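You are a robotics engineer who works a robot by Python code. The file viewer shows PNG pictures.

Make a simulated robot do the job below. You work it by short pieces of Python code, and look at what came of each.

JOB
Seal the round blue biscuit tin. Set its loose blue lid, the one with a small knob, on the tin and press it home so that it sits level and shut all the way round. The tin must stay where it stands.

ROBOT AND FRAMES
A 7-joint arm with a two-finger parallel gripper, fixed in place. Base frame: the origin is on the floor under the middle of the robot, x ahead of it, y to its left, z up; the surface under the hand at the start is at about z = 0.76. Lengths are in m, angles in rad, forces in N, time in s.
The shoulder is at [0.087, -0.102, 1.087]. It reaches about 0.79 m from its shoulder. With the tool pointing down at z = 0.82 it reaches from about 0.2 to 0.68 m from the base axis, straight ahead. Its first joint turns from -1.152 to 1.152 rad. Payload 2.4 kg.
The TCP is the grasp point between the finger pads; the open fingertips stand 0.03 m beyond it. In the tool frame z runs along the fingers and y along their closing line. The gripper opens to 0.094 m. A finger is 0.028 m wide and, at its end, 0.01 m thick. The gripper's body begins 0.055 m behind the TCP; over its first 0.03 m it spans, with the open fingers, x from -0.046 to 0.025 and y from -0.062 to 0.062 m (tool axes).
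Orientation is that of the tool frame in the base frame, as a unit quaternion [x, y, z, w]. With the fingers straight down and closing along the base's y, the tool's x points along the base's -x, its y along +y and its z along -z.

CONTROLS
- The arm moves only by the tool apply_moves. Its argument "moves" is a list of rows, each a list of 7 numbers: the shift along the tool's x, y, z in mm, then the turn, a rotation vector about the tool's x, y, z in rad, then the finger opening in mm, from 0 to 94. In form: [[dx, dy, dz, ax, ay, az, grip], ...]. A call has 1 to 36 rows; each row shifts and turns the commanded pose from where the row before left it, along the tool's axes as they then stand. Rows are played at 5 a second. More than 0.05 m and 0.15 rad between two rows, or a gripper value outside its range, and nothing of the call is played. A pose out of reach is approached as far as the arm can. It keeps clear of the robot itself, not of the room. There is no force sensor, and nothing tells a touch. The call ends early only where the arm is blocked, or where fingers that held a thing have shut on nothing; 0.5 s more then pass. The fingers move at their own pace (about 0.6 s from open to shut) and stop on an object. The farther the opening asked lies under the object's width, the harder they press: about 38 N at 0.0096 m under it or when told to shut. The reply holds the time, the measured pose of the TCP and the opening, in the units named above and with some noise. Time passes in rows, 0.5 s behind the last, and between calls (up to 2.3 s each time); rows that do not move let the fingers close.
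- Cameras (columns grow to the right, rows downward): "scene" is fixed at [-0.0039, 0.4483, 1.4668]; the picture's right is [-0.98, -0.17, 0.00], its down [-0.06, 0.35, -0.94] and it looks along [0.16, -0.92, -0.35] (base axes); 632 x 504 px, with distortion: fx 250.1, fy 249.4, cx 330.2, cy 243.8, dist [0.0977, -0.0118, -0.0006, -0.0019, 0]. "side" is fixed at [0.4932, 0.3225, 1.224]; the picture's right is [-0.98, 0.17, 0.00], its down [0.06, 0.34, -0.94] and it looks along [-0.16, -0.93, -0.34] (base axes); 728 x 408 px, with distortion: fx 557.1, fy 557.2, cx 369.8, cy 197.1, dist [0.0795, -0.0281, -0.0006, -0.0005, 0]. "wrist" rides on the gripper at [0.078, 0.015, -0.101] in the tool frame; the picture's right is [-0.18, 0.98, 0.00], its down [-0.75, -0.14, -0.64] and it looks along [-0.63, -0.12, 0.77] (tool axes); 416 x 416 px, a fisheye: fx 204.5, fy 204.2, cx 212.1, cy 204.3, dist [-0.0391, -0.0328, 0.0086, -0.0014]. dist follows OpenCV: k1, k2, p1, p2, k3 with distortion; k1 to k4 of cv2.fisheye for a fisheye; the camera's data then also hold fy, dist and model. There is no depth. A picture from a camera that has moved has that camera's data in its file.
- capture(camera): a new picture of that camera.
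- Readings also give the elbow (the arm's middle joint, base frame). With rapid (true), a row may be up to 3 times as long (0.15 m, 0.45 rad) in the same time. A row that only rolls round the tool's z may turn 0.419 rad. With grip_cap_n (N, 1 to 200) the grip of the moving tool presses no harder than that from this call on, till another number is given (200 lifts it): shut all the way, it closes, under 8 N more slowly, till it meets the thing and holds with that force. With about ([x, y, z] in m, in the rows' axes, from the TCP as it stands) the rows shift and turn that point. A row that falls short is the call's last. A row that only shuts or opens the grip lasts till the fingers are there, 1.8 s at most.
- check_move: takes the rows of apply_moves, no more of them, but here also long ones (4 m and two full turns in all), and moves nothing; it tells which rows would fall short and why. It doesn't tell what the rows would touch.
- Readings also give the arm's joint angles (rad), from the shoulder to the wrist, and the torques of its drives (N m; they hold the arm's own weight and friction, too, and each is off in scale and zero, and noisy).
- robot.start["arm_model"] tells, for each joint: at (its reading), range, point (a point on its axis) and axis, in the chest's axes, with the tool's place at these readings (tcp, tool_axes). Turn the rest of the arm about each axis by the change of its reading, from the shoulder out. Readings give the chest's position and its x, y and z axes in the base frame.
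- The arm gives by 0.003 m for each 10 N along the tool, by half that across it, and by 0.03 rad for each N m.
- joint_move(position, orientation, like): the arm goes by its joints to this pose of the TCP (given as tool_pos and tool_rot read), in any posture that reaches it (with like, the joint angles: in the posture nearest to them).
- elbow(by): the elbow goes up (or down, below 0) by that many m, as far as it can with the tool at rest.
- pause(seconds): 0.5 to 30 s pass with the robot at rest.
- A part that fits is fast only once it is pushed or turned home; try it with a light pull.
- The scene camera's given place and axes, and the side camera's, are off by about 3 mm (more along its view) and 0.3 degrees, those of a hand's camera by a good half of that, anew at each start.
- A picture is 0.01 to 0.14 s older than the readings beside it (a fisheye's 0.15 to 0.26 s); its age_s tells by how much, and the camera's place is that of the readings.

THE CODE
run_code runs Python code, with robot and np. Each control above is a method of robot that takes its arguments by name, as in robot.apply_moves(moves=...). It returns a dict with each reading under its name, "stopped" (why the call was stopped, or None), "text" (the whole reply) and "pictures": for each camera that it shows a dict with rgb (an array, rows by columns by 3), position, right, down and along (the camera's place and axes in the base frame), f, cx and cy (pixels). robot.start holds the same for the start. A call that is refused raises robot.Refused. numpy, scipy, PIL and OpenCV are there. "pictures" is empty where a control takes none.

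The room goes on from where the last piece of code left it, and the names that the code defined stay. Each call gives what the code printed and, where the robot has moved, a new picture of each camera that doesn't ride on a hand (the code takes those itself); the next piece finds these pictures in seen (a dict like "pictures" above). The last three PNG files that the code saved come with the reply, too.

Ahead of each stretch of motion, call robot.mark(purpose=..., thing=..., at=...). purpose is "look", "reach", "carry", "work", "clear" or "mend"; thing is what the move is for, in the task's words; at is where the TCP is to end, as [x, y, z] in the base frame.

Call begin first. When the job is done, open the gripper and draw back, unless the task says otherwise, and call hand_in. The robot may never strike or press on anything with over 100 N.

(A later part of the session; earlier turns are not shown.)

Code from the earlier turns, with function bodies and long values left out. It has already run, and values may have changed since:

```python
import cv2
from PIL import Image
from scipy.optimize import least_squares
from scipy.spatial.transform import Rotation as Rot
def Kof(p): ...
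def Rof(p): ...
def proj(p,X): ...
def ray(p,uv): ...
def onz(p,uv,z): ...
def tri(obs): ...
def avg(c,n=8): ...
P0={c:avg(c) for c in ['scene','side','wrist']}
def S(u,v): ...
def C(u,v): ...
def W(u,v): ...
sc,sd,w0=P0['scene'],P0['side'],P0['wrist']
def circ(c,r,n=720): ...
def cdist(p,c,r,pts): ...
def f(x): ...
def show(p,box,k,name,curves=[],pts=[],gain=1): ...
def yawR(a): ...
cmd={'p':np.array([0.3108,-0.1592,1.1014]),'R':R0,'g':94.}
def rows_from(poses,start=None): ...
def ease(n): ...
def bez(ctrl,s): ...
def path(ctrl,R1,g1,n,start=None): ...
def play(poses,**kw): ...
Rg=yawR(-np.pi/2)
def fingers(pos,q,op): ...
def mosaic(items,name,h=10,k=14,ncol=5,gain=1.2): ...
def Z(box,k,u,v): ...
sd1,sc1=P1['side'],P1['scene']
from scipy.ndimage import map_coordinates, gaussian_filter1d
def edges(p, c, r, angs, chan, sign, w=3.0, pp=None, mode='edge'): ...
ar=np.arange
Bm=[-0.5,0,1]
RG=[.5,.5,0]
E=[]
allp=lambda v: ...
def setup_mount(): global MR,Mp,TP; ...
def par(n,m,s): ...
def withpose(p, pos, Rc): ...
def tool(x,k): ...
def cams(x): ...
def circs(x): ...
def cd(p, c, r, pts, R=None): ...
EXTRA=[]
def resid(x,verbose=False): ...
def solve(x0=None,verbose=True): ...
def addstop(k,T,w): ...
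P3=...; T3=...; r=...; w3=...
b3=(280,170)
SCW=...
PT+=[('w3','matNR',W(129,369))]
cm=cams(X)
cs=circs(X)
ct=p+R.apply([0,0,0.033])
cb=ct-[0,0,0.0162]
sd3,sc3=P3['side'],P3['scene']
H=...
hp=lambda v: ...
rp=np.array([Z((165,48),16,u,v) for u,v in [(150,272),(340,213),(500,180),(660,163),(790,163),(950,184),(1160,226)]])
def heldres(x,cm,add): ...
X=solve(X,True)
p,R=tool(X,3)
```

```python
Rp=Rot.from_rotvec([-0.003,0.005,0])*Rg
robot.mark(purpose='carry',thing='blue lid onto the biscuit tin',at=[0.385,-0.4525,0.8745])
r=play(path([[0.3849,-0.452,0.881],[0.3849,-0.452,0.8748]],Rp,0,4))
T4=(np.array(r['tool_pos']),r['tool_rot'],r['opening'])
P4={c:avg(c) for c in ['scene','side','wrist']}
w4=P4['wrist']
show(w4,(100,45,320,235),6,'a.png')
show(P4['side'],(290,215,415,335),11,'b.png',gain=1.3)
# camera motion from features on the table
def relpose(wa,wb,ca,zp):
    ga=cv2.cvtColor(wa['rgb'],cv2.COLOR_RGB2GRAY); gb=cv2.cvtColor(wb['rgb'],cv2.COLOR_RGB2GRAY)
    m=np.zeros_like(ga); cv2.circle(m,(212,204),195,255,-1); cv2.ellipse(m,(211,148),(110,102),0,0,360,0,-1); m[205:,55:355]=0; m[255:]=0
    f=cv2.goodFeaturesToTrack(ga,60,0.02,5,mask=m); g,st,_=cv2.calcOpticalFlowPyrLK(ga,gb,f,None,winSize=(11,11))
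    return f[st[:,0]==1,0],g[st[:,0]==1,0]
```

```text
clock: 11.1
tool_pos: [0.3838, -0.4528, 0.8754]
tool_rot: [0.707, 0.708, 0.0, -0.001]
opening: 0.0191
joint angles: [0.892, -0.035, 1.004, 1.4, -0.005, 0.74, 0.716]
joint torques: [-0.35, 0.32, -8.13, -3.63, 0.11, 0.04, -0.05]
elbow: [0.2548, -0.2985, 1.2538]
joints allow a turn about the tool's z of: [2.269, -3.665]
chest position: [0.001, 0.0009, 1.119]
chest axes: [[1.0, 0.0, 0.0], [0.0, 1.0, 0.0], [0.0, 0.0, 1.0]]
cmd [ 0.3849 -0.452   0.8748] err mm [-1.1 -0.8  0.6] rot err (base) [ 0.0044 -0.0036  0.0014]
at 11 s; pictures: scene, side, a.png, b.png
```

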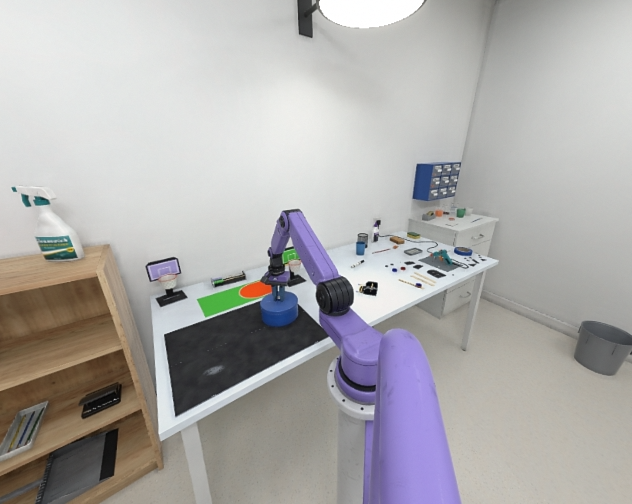

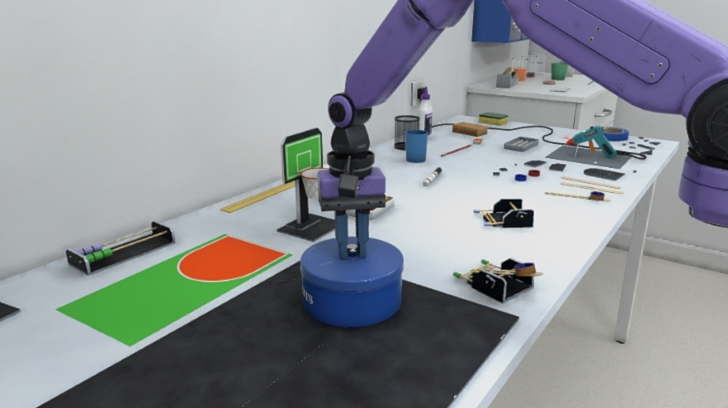

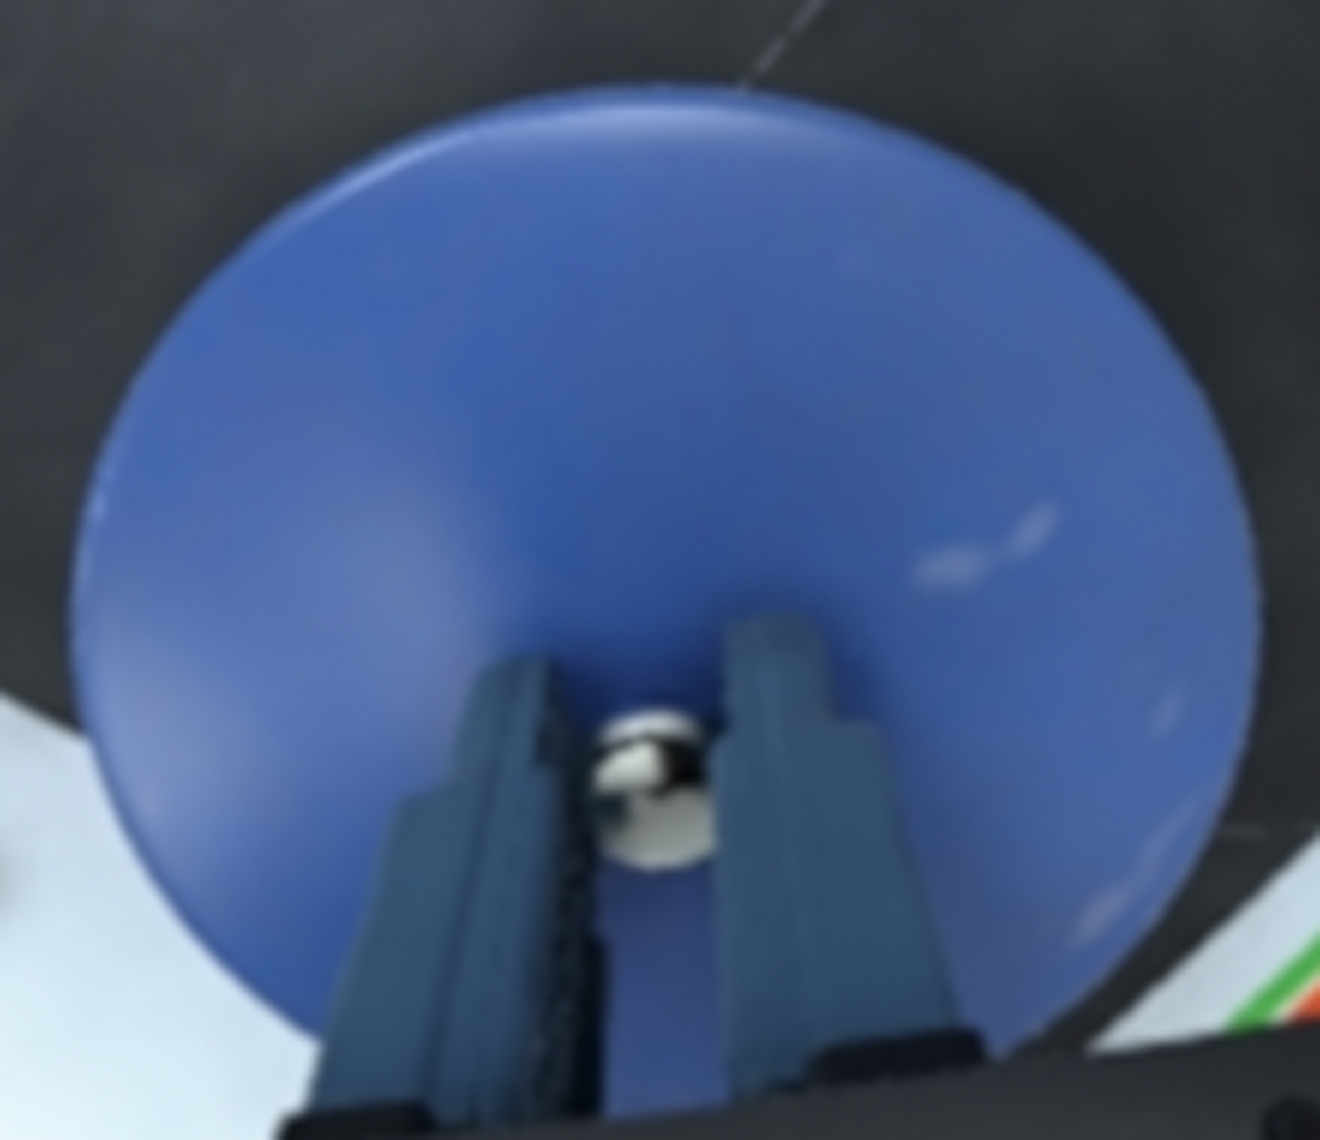

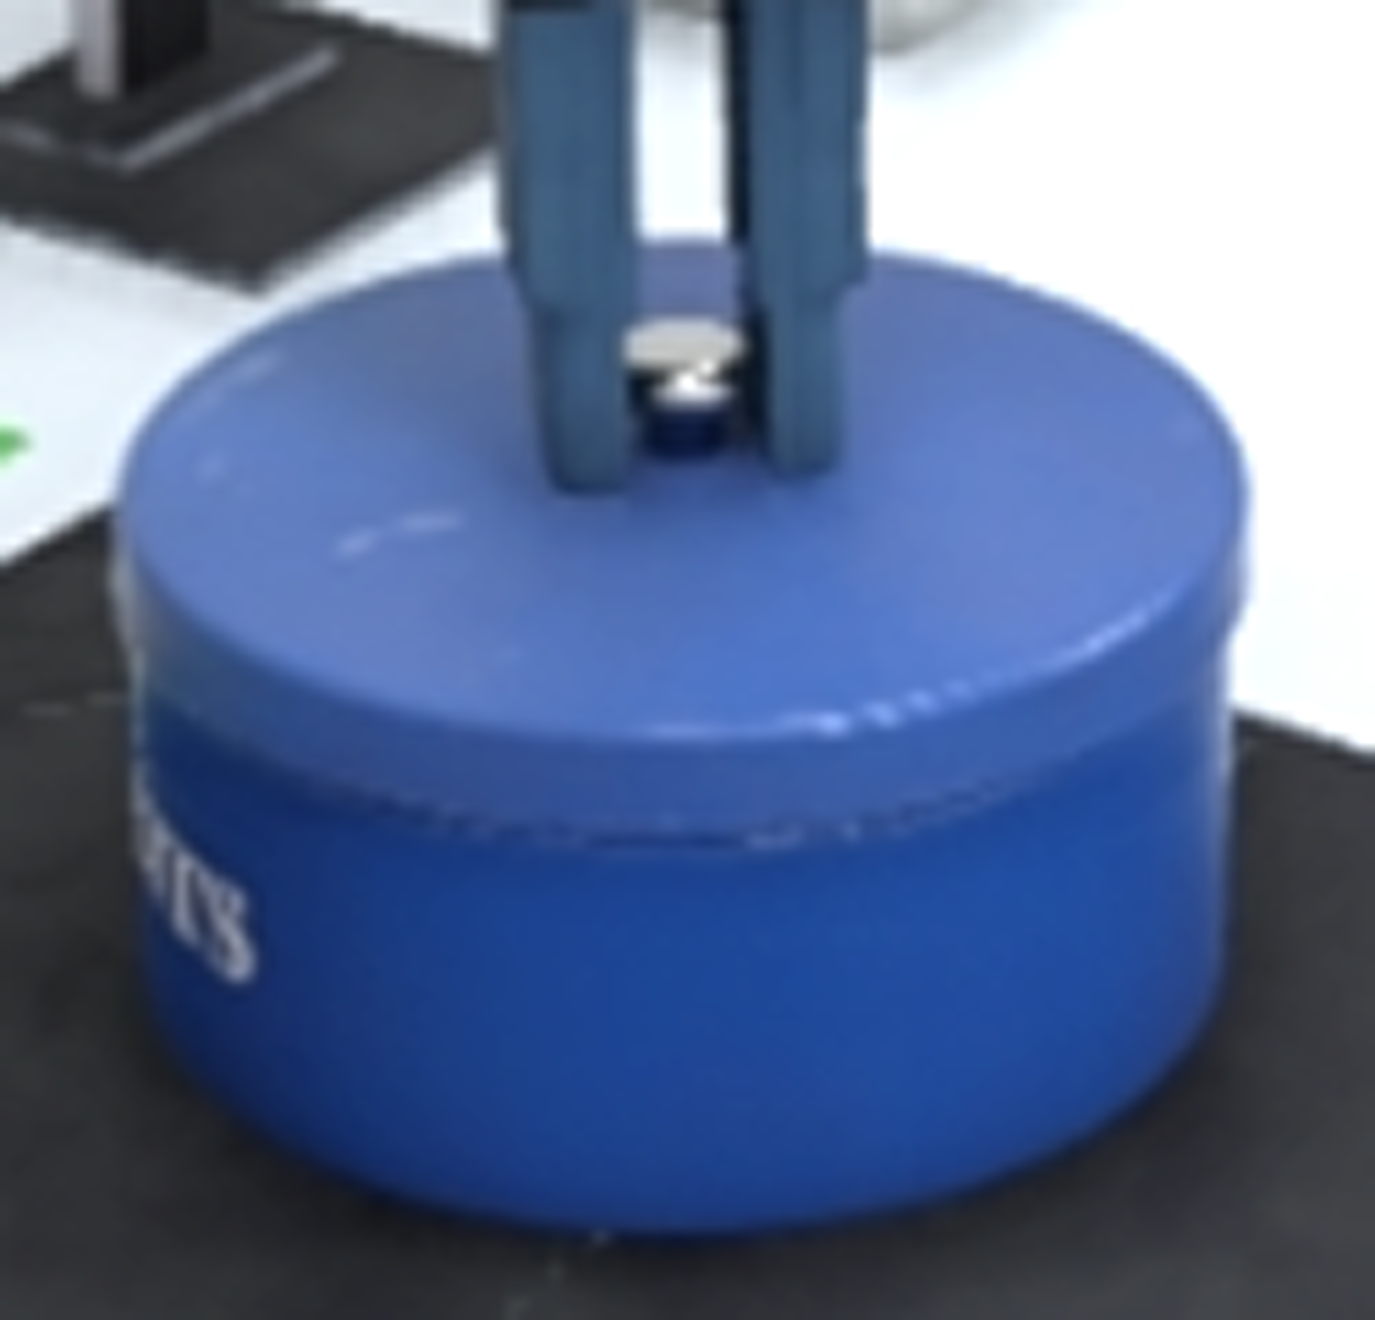

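```python
cm=cams(X); cs=circs(X)
def track(w,ref=None):
    f,g=relpose(w3,w,None,None)
    Xw=onz(cm['w3'],f,0.765); Xw=np.where((f[:,0]<105)[:,None]&(f[:,1]>140)[:,None],onz(cm['w3'],f,0.785),Xw)
    p,R=tool(X,3)
    def cam(d):
        p2=p+d[:3]*1e-3; R2=Rot.from_rotvec(d[3:]*1e-3)*R
        return withpose(w,p2+R2.apply(Mp+MR.apply(X['wm'][:3])),R2*MR*Rot.from_rotvec(X['wm'][3:]))
    s=least_squares(lambda d:(proj(cam(d),Xw)-g).ravel(),np.zeros(6),loss='cauchy',f_scale=.15)
    print('n',len(f),'tool by wrist',np.round(p*1e3+s.x[:3],1),'rot since 3',np.round(s.x[3:],1),'med',np.median(np.abs(s.fun)))
    return cam(s.x)
track(w4)
def lidtop(p,z,w=2.5):
    c=[*X['tin'],z]
    return edges(p,c,.0794,np.r_[ar(-188,-122,4),ar(-52,-12,4)],RG,1,w,pp=cm['sd'])
def fitlid(p,z,y=None):
    pts=lidtop(p,z); y=X['tin'][1] if y is None else y
    s=least_squares(lambda v:cd(cm['sd'],[v[0]*1e-3,y,v[1]*1e-3],v[3]*1e-3,pts,Rot.from_rotvec([0,v[2]*1e-3,0])),[385,z*1e3,0,79.4],loss='soft_l1',f_scale=.2)
    print('lid x,z,tilt_y,r',np.round(s.x,2),'n',len(pts),'sd',s.fun.std().round(2)); return pts
fitlid(P4['side'],0.842)
# horizontal silhouettes
def sil(p,rows,u0,ch,sign):
    I=p['rgbf']@np.array(ch); o=[]
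    for v in rows:
        s=ar(u0-4,u0+4,.05); g=gaussian_filter1d(map_coordinates(I,[s*0+v,s],order=3),10,order=1)*sign; o.append(round(s[20:-20][g[20:-20].argmax()],2))
    return o
print(sil(P4['side'],range(256,280,2),402,RG,1))
print(sil(P4['side'],range(254,262,1),300,RG,-1))
for z in (.842,):
    q=proj(cm['sd'],circ([*X['tin'],z],.0794)); print(q[q[:,0].argmin()],q[q[:,0].argmax()])
q=proj(cm['sd'],circ(*cs['tr'])); print(q[q[:,0].argmin()],q[q[:,0].argmax()])
print(w4['position']-w3['position'])
```

```text
n 57 tool by wrist [ 383.8 -452.7  874.3] rot since 3 [ 1.5 -1.7  0.9] med 0.19134855695236297
lid x,z,tilt_y,r [ 3.8491e+02  8.4080e+02 -1.6000e-01  7.9240e+01] n 27 sd 0.06
[np.float64(402.5), np.float64(402.95), np.float64(403.1), np.float64(402.9), np.float64(402.8), np.float64(402.95), np.float64(402.8), np.float64(402.4), np.float64(401.5), np.float64(401.1), np.float64(401.1), np.float64(401.0)]
[np.float64(301.75), np.float64(301.35), np.float64(300.9), np.float64(300.6), np.float64(300.35), np.float64(300.15), np.float64(299.45), np.float64(298.1)]
[300.12573221 258.76336798] [402.66147644 257.35768944]
[301.34090053 269.4801374 ] [401.69105153 268.03540208]
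[-0.0005  0.0047 -0.0108]
at 11 s; pictures: none, as the robot has not moved
```

```python
robot.mark(purpose='work',thing='press the blue lid home on the tin',at=[0.385,-0.4525,0.857])
r=play(path([[0.3855,-0.452,0.8735],[0.3855,-0.452,0.868],[0.3855,-0.452,0.856]],Rp,0,7))
def look(name='b.png'):
    Pn={c:avg(c) for c in ['scene','side','wrist']}
    show(Pn['wrist'],(100,45,320,235),5,'a.png')
    show(Pn['side'],(290,215,415,335),11,name,gain=1.3)
    return Pn
P5=look()
fitlid(P5['side'],r['tool_pos'][2]-0.0335);
```

```text
clock: 12.8
tool_pos: [0.385, -0.4525, 0.8596]
tool_rot: [0.707, 0.708, -0.001, -0.002]
opening: 0.0191
joint angles: [0.888, -0.031, 1.045, 1.382, -0.005, 0.717, 0.717]
joint torques: [-0.8, 0.17, -5.99, -3.41, 0.19, -0.59, -0.01]
elbow: [0.2566, -0.3028, 1.2456]
joints allow a turn about the tool's z of: [2.269, -3.665]
chest position: [0.0009, 0.001, 1.119]
chest axes: [[1.0, 0.0, 0.0001], [0.0, 1.0, -0.0001], [-0.0001, 0.0001, 1.0]]
cmd [ 0.3855 -0.452   0.856 ] err mm [-0.5 -0.5  3.6] rot err (base) [ 0.0044 -0.0008  0.0014]
lid x,z,tilt_y,r [391.48 822.    42.15  84.88] n 25 sd 0.14
at 13 s; pictures: scene, side, a.png, b.png
```

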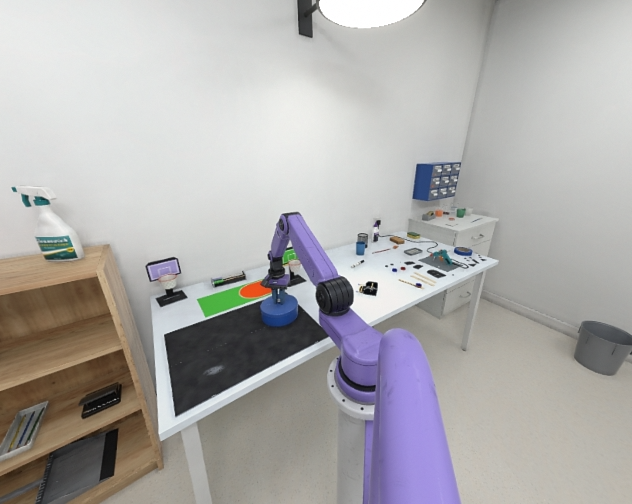

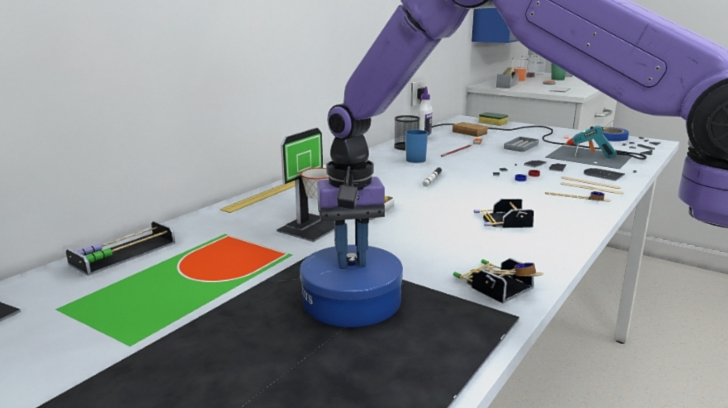

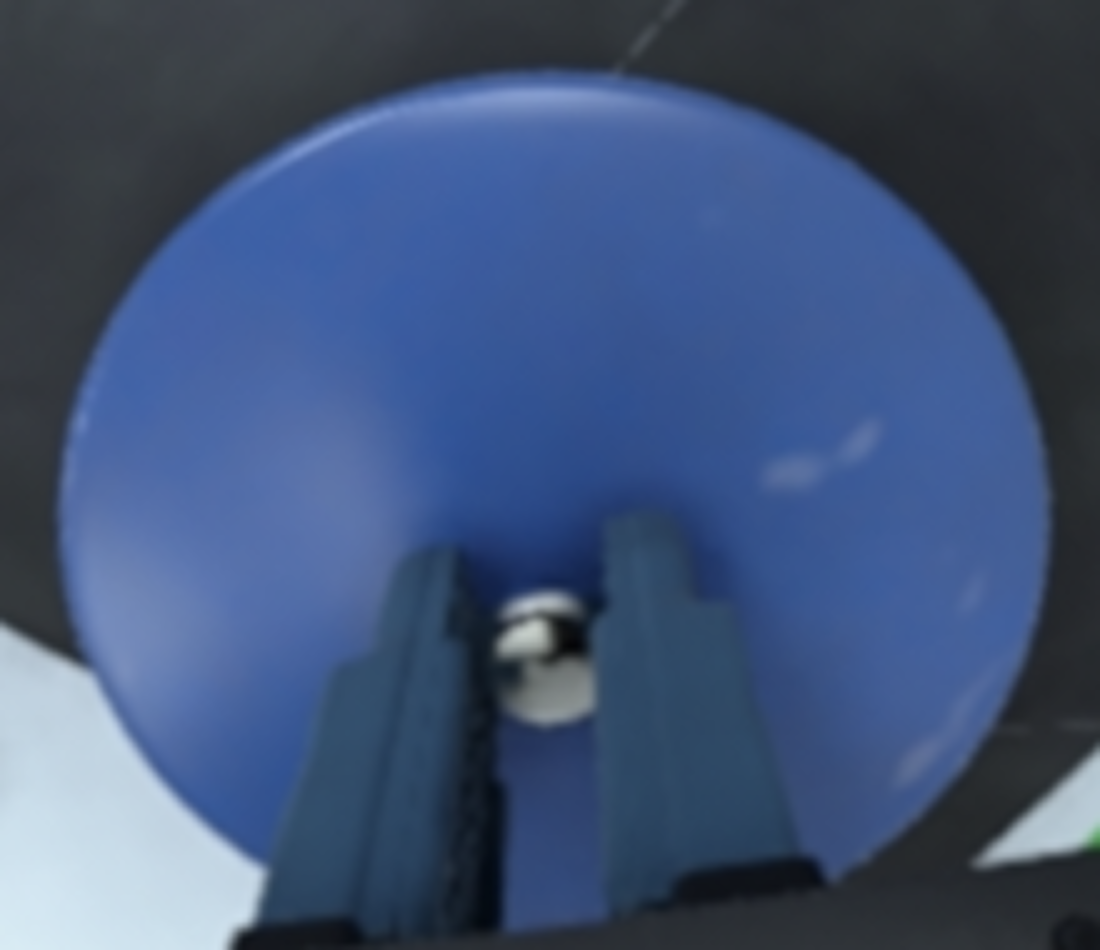

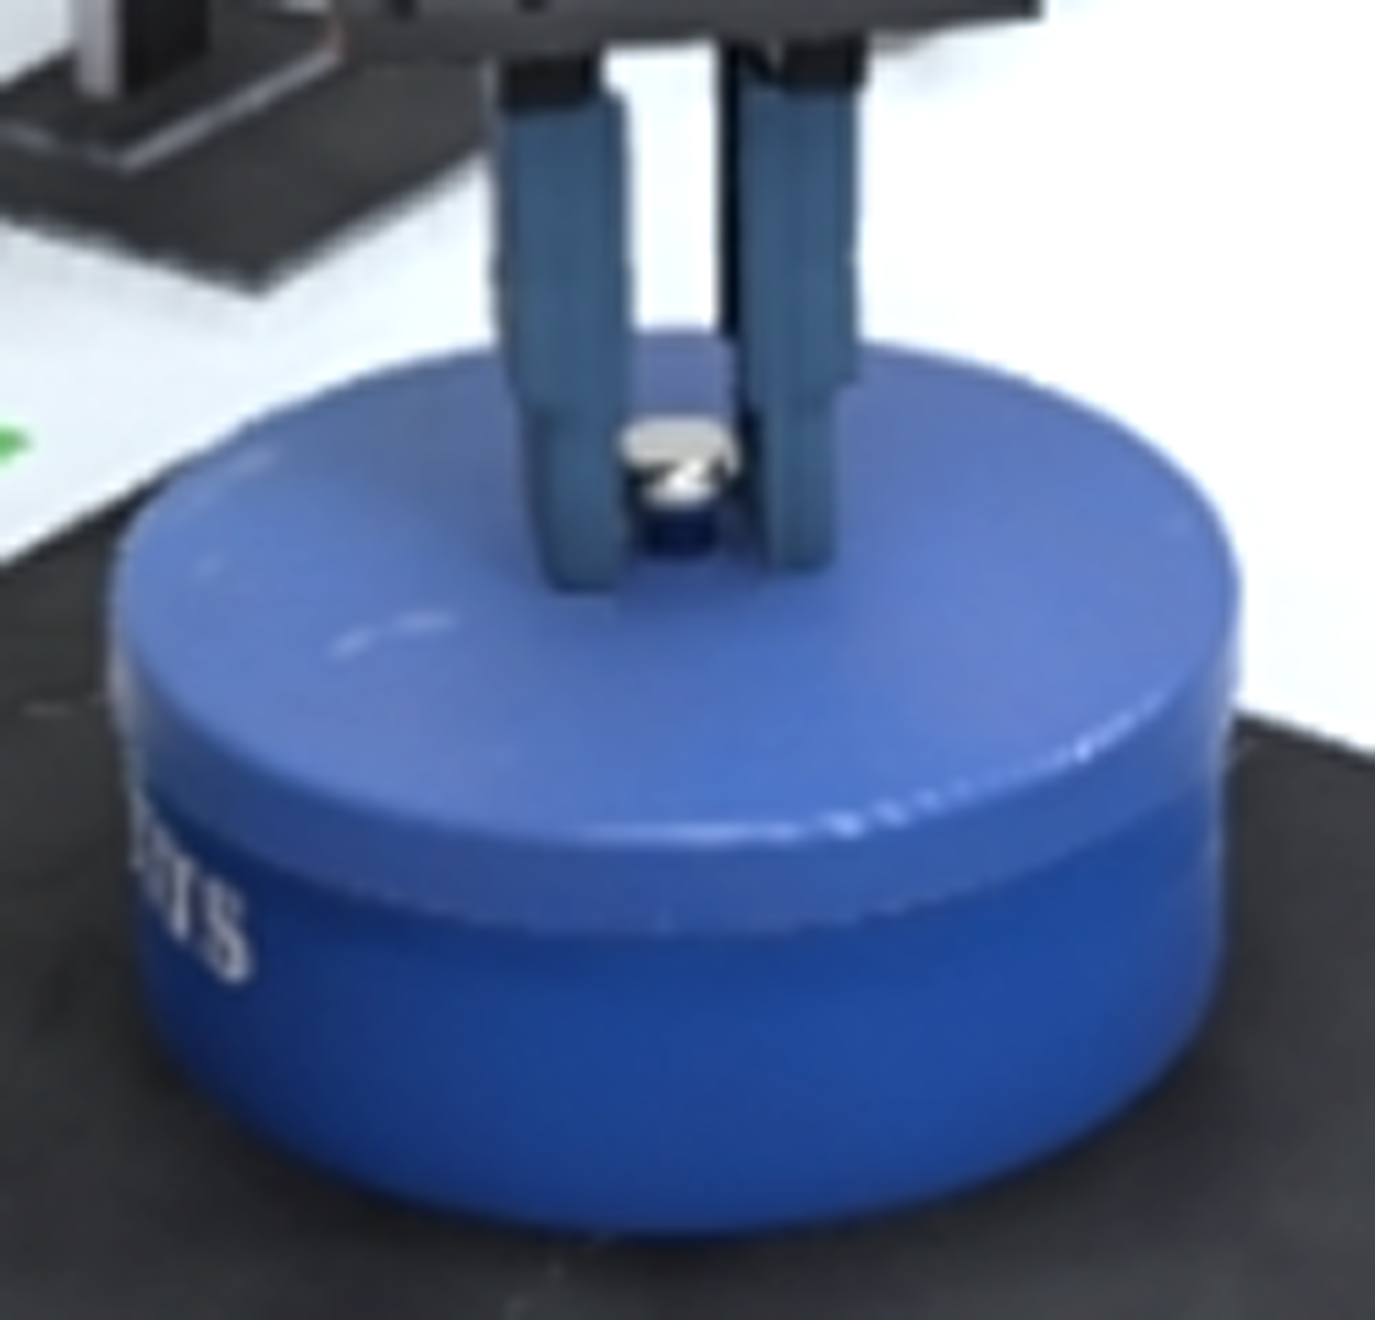

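```python
robot.mark(purpose='work',thing='press the blue lid home on the tin',at=[0.385,-0.4525,0.857])
r=play(path([[0.3855,-0.452,0.8445]],Rp,0,5))
P6=look()
def lidtop(p,z,w=2.5):
    c=[*X['tin'],z]
    return np.r_[edges(p,c,.0794,np.r_[ar(-188,-122,4),ar(-68,-54,4)],RG,1,w,pp=cm['sd']),edges(p,c,.0794,ar(-36,-10,4),Bm,-1,w,pp=cm['sd'])]
fitlid(P5['side'],0.826);fitlid(P6['side'],0.825);
track(P5['wrist']);track(P6['wrist']);
```

```text
clock: 13.8
tool_pos: [0.3854, -0.4529, 0.8594]
tool_rot: [0.707, 0.708, -0.001, -0.002]
opening: 0.0191
joint angles: [0.887, -0.03, 1.049, 1.377, -0.005, 0.719, 0.717]
joint torques: [-0.45, 0.32, 1.89, -0.84, 0.22, -2.06, -0.06]
elbow: [0.26, -0.3062, 1.2451]
joints allow a turn about the tool's z of: [2.269, -3.665]
chest position: [0.0006, 0.0014, 1.119]
chest axes: [[1.0, 0.0, 0.0004], [0.0, 1.0, -0.0005], [-0.0004, 0.0005, 1.0]]
cmd [ 0.3855 -0.452   0.8445] err mm [-0.1 -0.9 14.9] rot err (base) [ 0.0044 -0.0008  0.0014]
lid x,z,tilt_y,r [386.3  825.24   4.16  79.7 ] n 28 sd 0.36
lid x,z,tilt_y,r [386.63 825.08   4.88  79.72] n 28 sd 0.34
n 57 tool by wrist [ 381.6 -453.1  856.2] rot since 3 [-16.1   2.    3.3] med 0.501483621022615
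n 57 tool by wrist [ 382.8 -453.1  857. ] rot since 3 [-24.8  -2.7  -2.5] med 0.5079473835892685
at 14 s; pictures: scene, side, a.png, b.png
```

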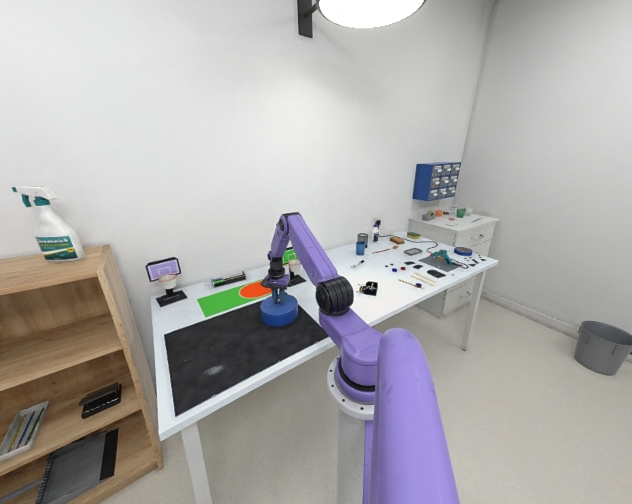

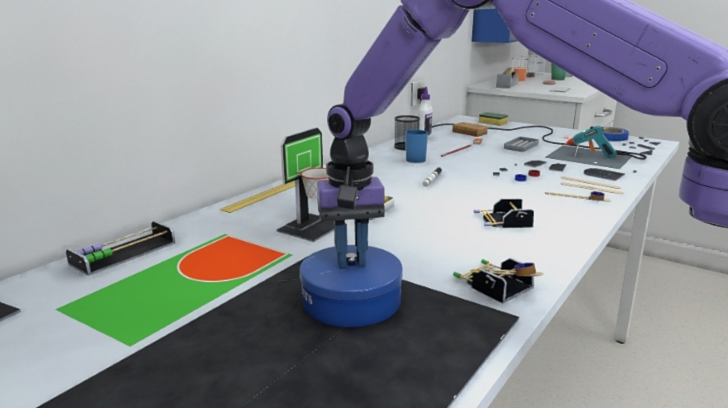

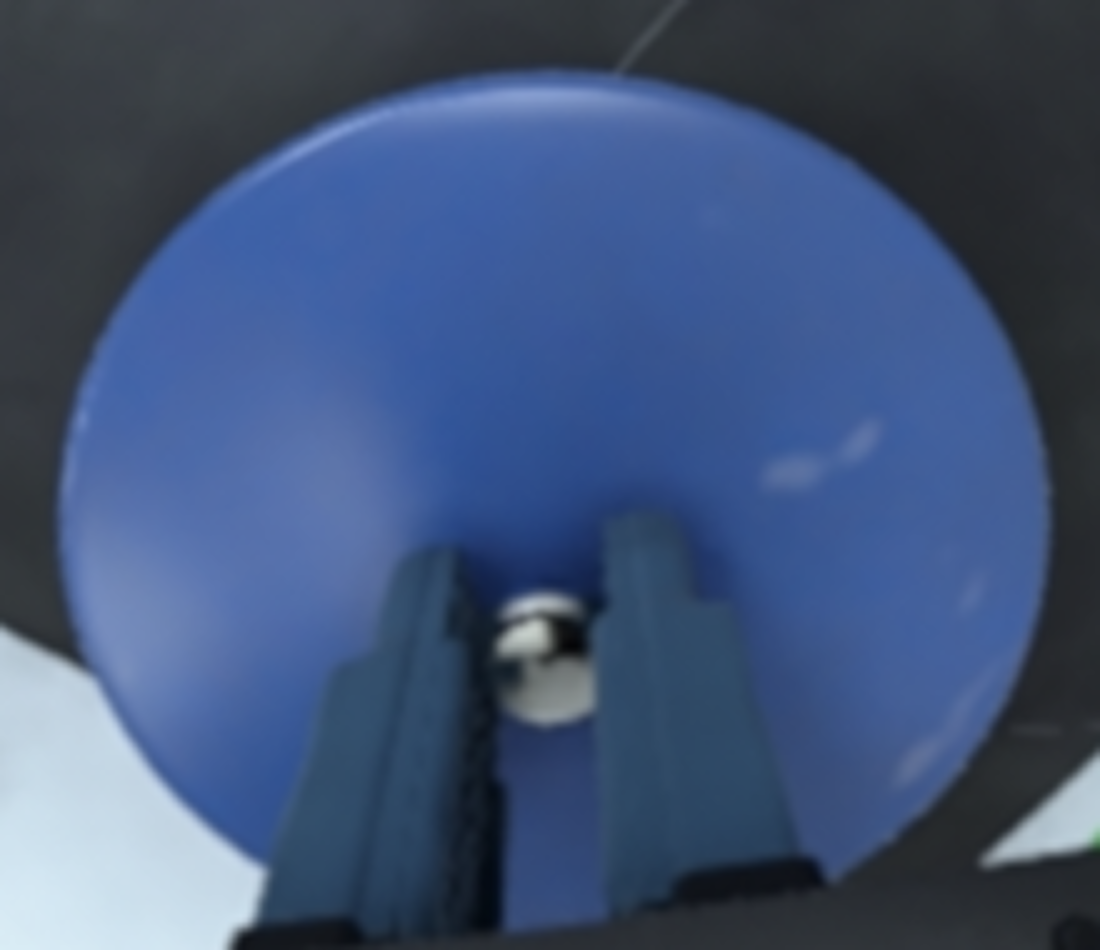

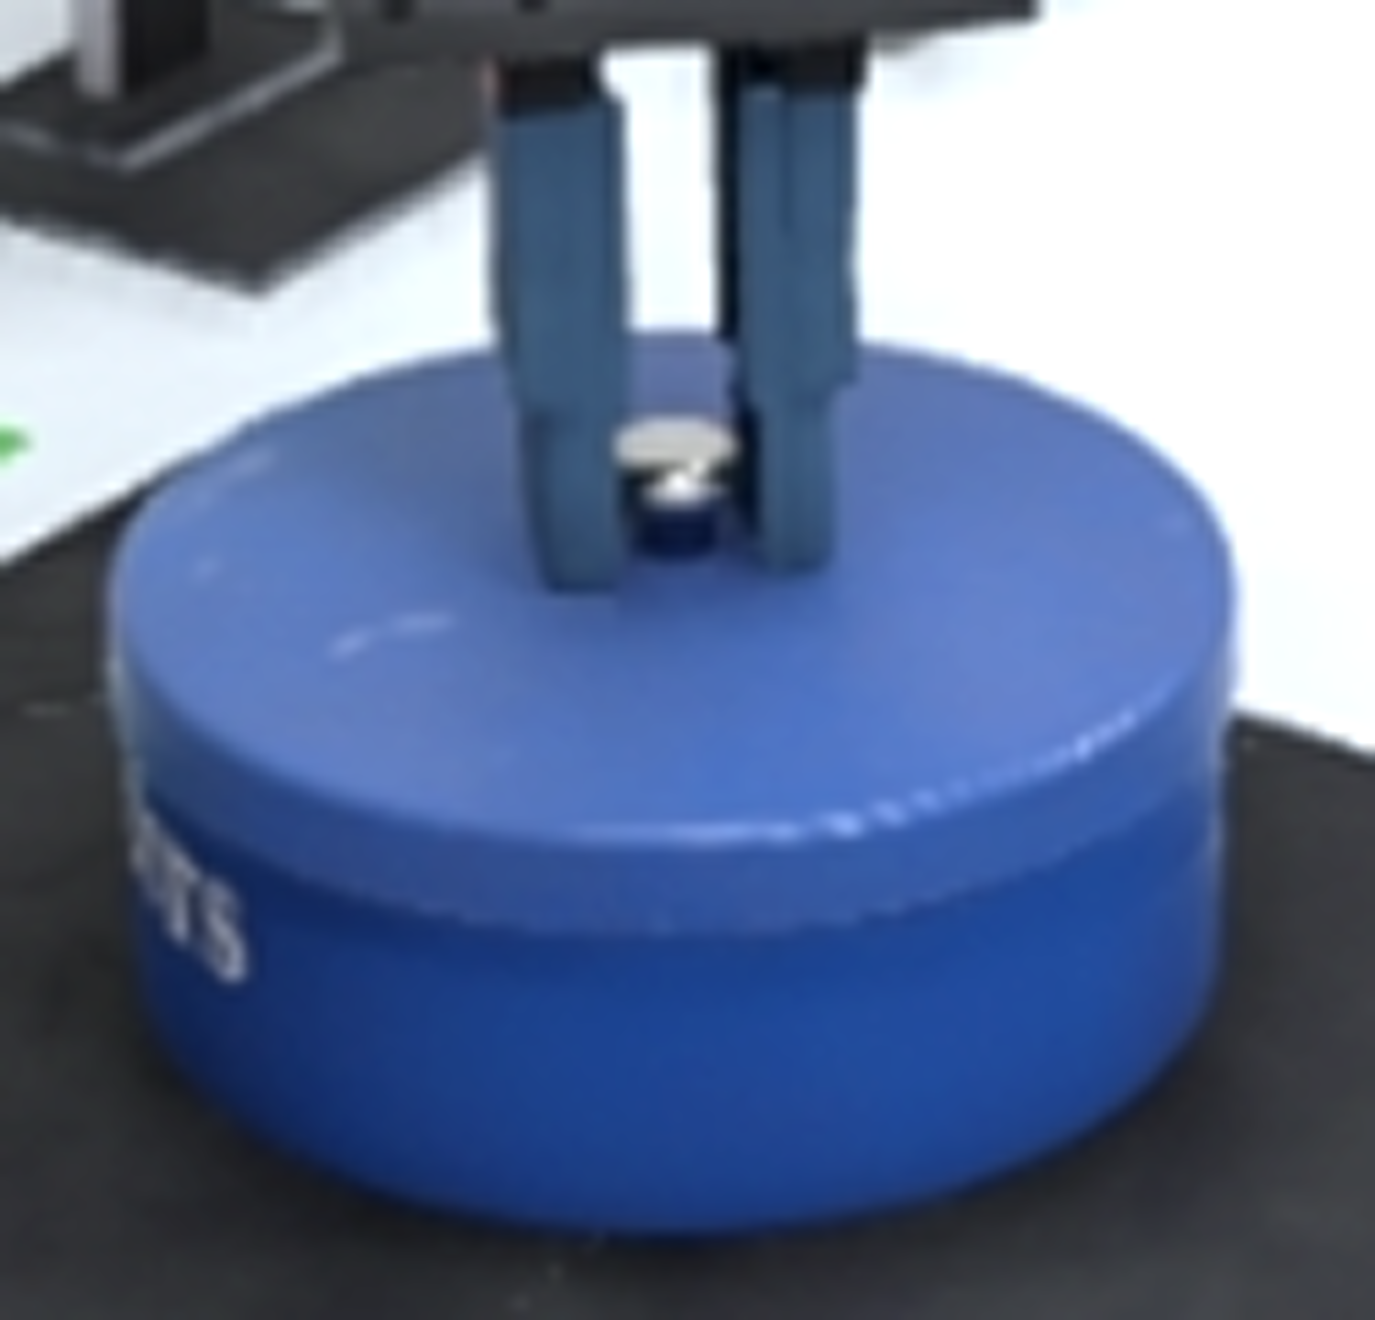

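```python
robot.mark(purpose='work',thing='light pull on the blue lid to check the fit',at=[0.385,-0.4525,0.8635])
r=play(path([[0.3855,-0.452,0.860],[0.3855,-0.452,0.864]],Rp,0,6))
P7=look()
fitlid(P7['side'],0.828)
def fitbot(p,dz=0):
    c,rr=cs['tb']; pts=edges(p,np.array(c)+[0,0,dz],rr,ar(15,155,5),Bm,-1,pp=cm['sd'])
    s=least_squares(lambda v:cd(cm['sd'],[v[0]*1e-3,c[1],v[1]*1e-3],rr,pts),[385,766.]); print('tin bottom x,z',np.round(s.x,2),s.fun.std().round(2))
for Pn in (P0,P4,P5,P6): fitbot(Pn['side'])
fitbot(P7['side'],0.0015)
```

```text
clock: 15.4
tool_pos: [0.3858, -0.4523, 0.8633]
tool_rot: [0.707, 0.708, 0.0, -0.001]
opening: 0.0191
joint angles: [0.885, -0.028, 1.035, 1.382, -0.005, 0.726, 0.716]
joint torques: [-0.32, 0.18, -8.3, -3.27, 0.09, 0.11, -0.01]
elbow: [0.2583, -0.3018, 1.2484]
joints allow a turn about the tool's z of: [2.269, -3.665]
chest position: [0.001, 0.0009, 1.119]
chest axes: [[1.0, 0.0, 0.0], [0.0, 1.0, 0.0], [0.0, 0.0, 1.0]]
cmd [ 0.3855 -0.452   0.864 ] err mm [ 0.3 -0.3 -0.7] rot err (base) [ 0.0044 -0.0036  0.0014]
lid x,z,tilt_y,r [386.15 829.84   0.89  78.78] n 28 sd 0.57
tin bottom x,z [384.89 766.46] 0.11
tin bottom x,z [384.95 766.45] 0.11
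tin bottom x,z [385.47 766.53] 0.11
tin bottom x,z [385.87 766.61] 0.12
tin bottom x,z [386.13 767.04] 0.12
at 15 s; pictures: scene, side, a.png, b.png
```

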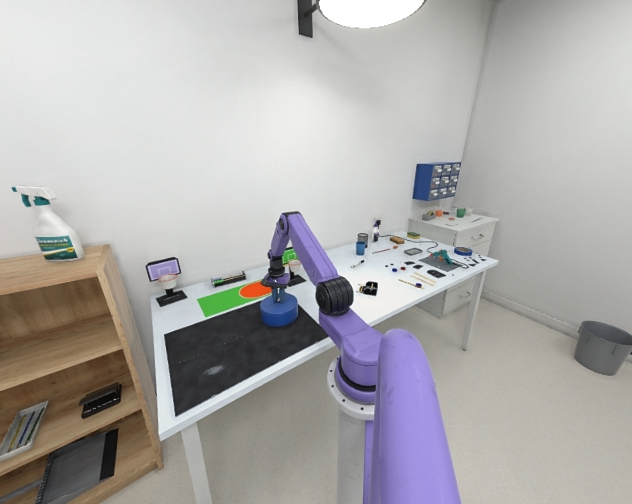

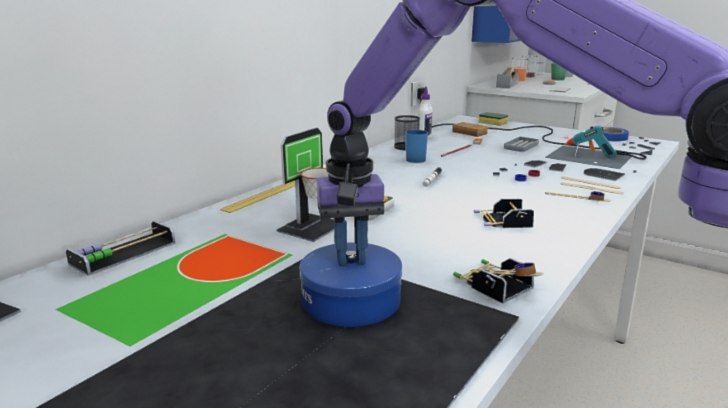

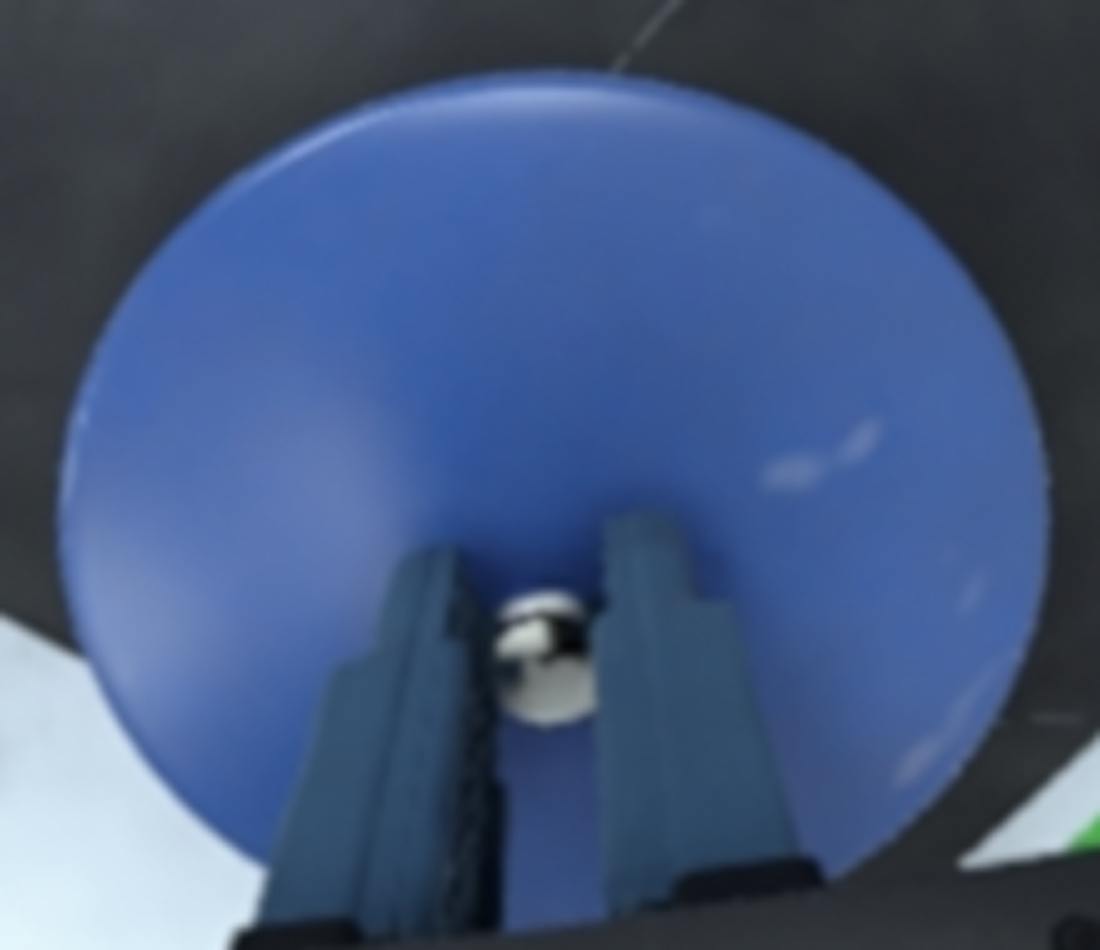

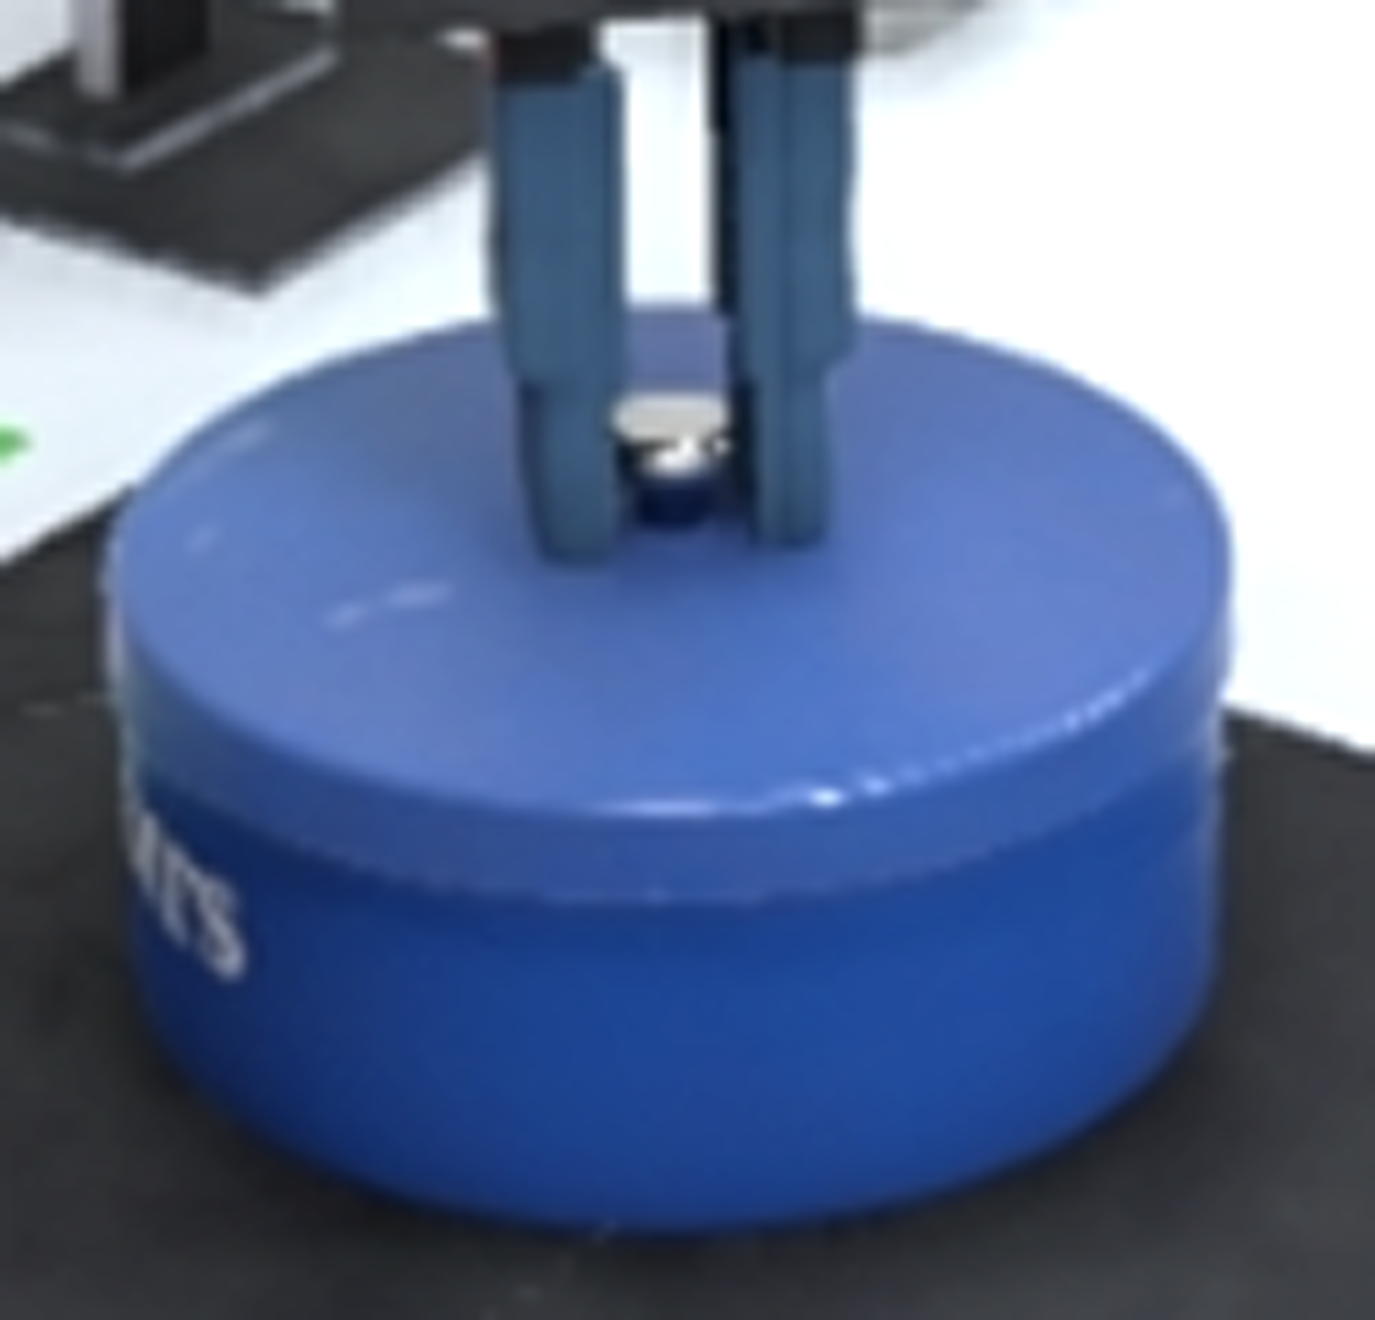

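```python
P7b={c:avg(c,16) for c in ['scene','side']}
fitbot(P7b['side'],0.001)
def shift(a,b,box):
    x0,y0,x1,y1=box; yy,xx=np.mgrid[y0:y1,x0:x1].astype(float)
    A=cv2.GaussianBlur(a['rgbf'],(0,0),0.8); B=cv2.GaussianBlur(b['rgbf'],(0,0),0.8)
    A=A[y0:y1,x0:x1]; Bc=B[y0-12:y1+12,x0-12:x1+12]
    f=lambda v:np.concatenate([(map_coordinates(Bc[...,c],[yy-y0+12+v[1],xx-x0+12+v[0]],order=3,output=np.float64)*v[2+c]-A[...,c]).ravel() for c in range(3)])
    return np.round(least_squares(f,[0.01,0.01,1,1,1],loss='soft_l1',f_scale=2,diff_step=1e-3).x[:2],2)
for n,Pn in [('3',P3),('4',P4),('5',P5),('6',P6),('7',P7),('7b',P7b)]:
    print(n,'side bottom',shift(sd,Pn['side'],(300,308,405,332)),'letters',shift(sd,Pn['side'],(306,294,316,307)),'scene bottom',shift(sc1,Pn['scene'],(259,320,300,331)))
for n,Pn in [('5',P5),('7',P7),('7b',P7b)]:
    print(n,'lid marks',shift(P6['side'],Pn['side'],(316,266,336,280)),'lid right',shift(P6['side'],Pn['side'],(375,244,408,270)),'front',shift(P6['side'],Pn['side'],(320,284,395,305)))
im=np.vstack([np.hstack([cv2.resize(np.clip(Pn['side']['rgbf'][270:340,292:412]*2.5,0,255).astype(np.uint8),None,fx=7,fy=7,interpolation=cv2.INTER_CUBIC) for Pn in row]) for row in [(P4,P5),(P6,P7b)]])
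Image.fromarray(im).save('a.png')
```

```text
tin bottom x,z [386.17 767.06] 0.11
3 side bottom [-0.05  0.02] letters [ 0.01 -0.02] scene bottom [0.14 0.05]
4 side bottom [-0.06  0.02] letters [0.01 0.02] scene bottom [0.11 0.06]
5 side bottom [-0.38 -0.01] letters [-0.37  0.23] scene bottom [0.04 0.03]
6 side bottom [-0.65 -0.02] letters [-0.6   0.16] scene bottom [-0.06  0.01]
7 side bottom [-0.86 -0.26] letters [-0.89 -0.3 ] scene bottom [ 0.01 -0.1 ]
7b side bottom [-0.86 -0.26] letters [-0.89 -0.31] scene bottom [-0.01 -0.09]
5 lid marks [ 0.27 -0.12] lid right [ 0.25 -0.03] front [ 0.19 -0.02]
7 lid marks [-0.26 -2.51] lid right [-0.18 -2.36] front [-0.45 -2.7 ]
7b lid marks [-0.28 -2.5 ] lid right [-0.17 -2.36] front [-0.45 -2.7 ]
at 15 s; pictures: a.png
```

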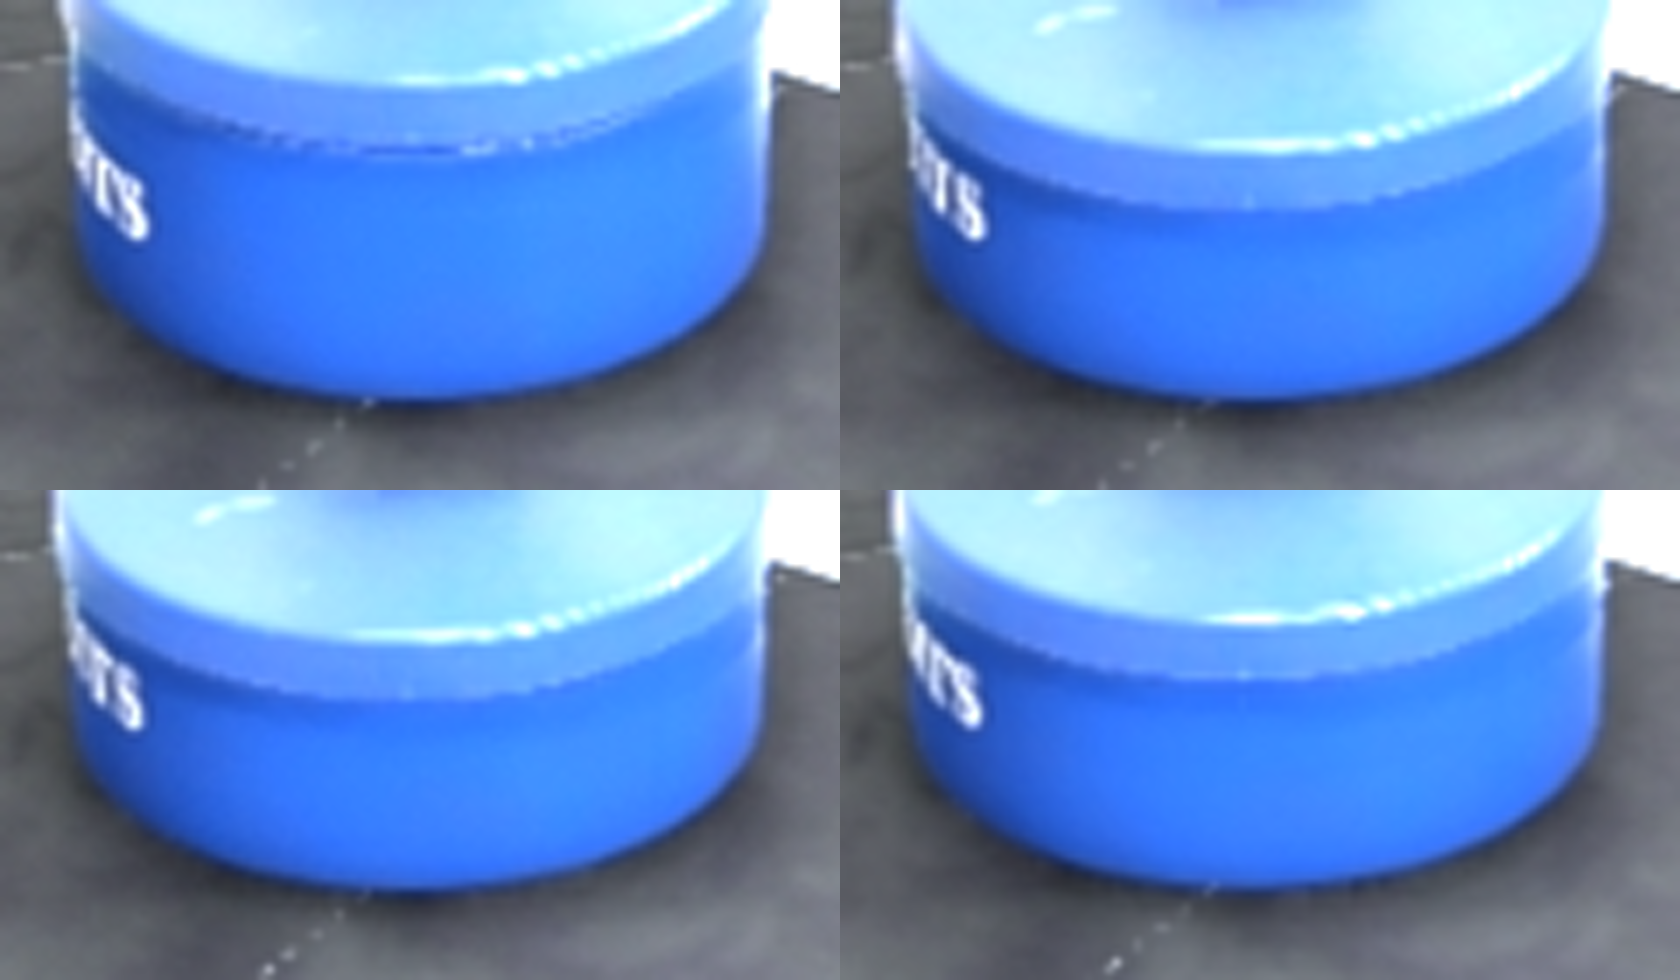

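```python
robot.mark(purpose='work',thing='light pull on the blue lid to check the fit',at=[0.3855,-0.4523,0.868])
r=play(path([[0.3855,-0.452,0.868]],Rp,0,3))
P8=look()
fitlid(P8['side'],0.833)
fitbot(P8['side'],0.002)
print('side bottom',shift(sd,P8['side'],(300,308,405,332)),'letters',shift(sd,P8['side'],(306,294,316,307)))
```

```text
clock: 16.3
tool_pos: [0.3861, -0.453, 0.8671]
tool_rot: [0.707, 0.708, 0.0, -0.001]
opening: 0.0191
joint angles: [0.885, -0.026, 1.026, 1.386, -0.005, 0.731, 0.714]
joint torques: [-0.25, 0.22, -8.2, -3.1, 0.08, 0.09, -0.01]
elbow: [0.254, -0.3019, 1.2486]
joints allow a turn about the tool's z of: [2.269, -3.665]
chest position: [0.001, 0.0009, 1.119]
chest axes: [[1.0, 0.0, 0.0], [0.0, 1.0, 0.0], [0.0, 0.0, 1.0]]
cmd [ 0.3855 -0.452   0.868 ] err mm [ 0.6 -1.  -0.9] rot err (base) [ 0.0044 -0.0036  0.0014]
lid x,z,tilt_y,r [384.54 834.9   -9.25  77.08] n 28 sd 0.37
tin bottom x,z [386.18 767.05] 0.11
side bottom [-0.87 -0.25] letters [-0.88 -0.34]
at 16 s; pictures: scene, side, a.png, b.png
```

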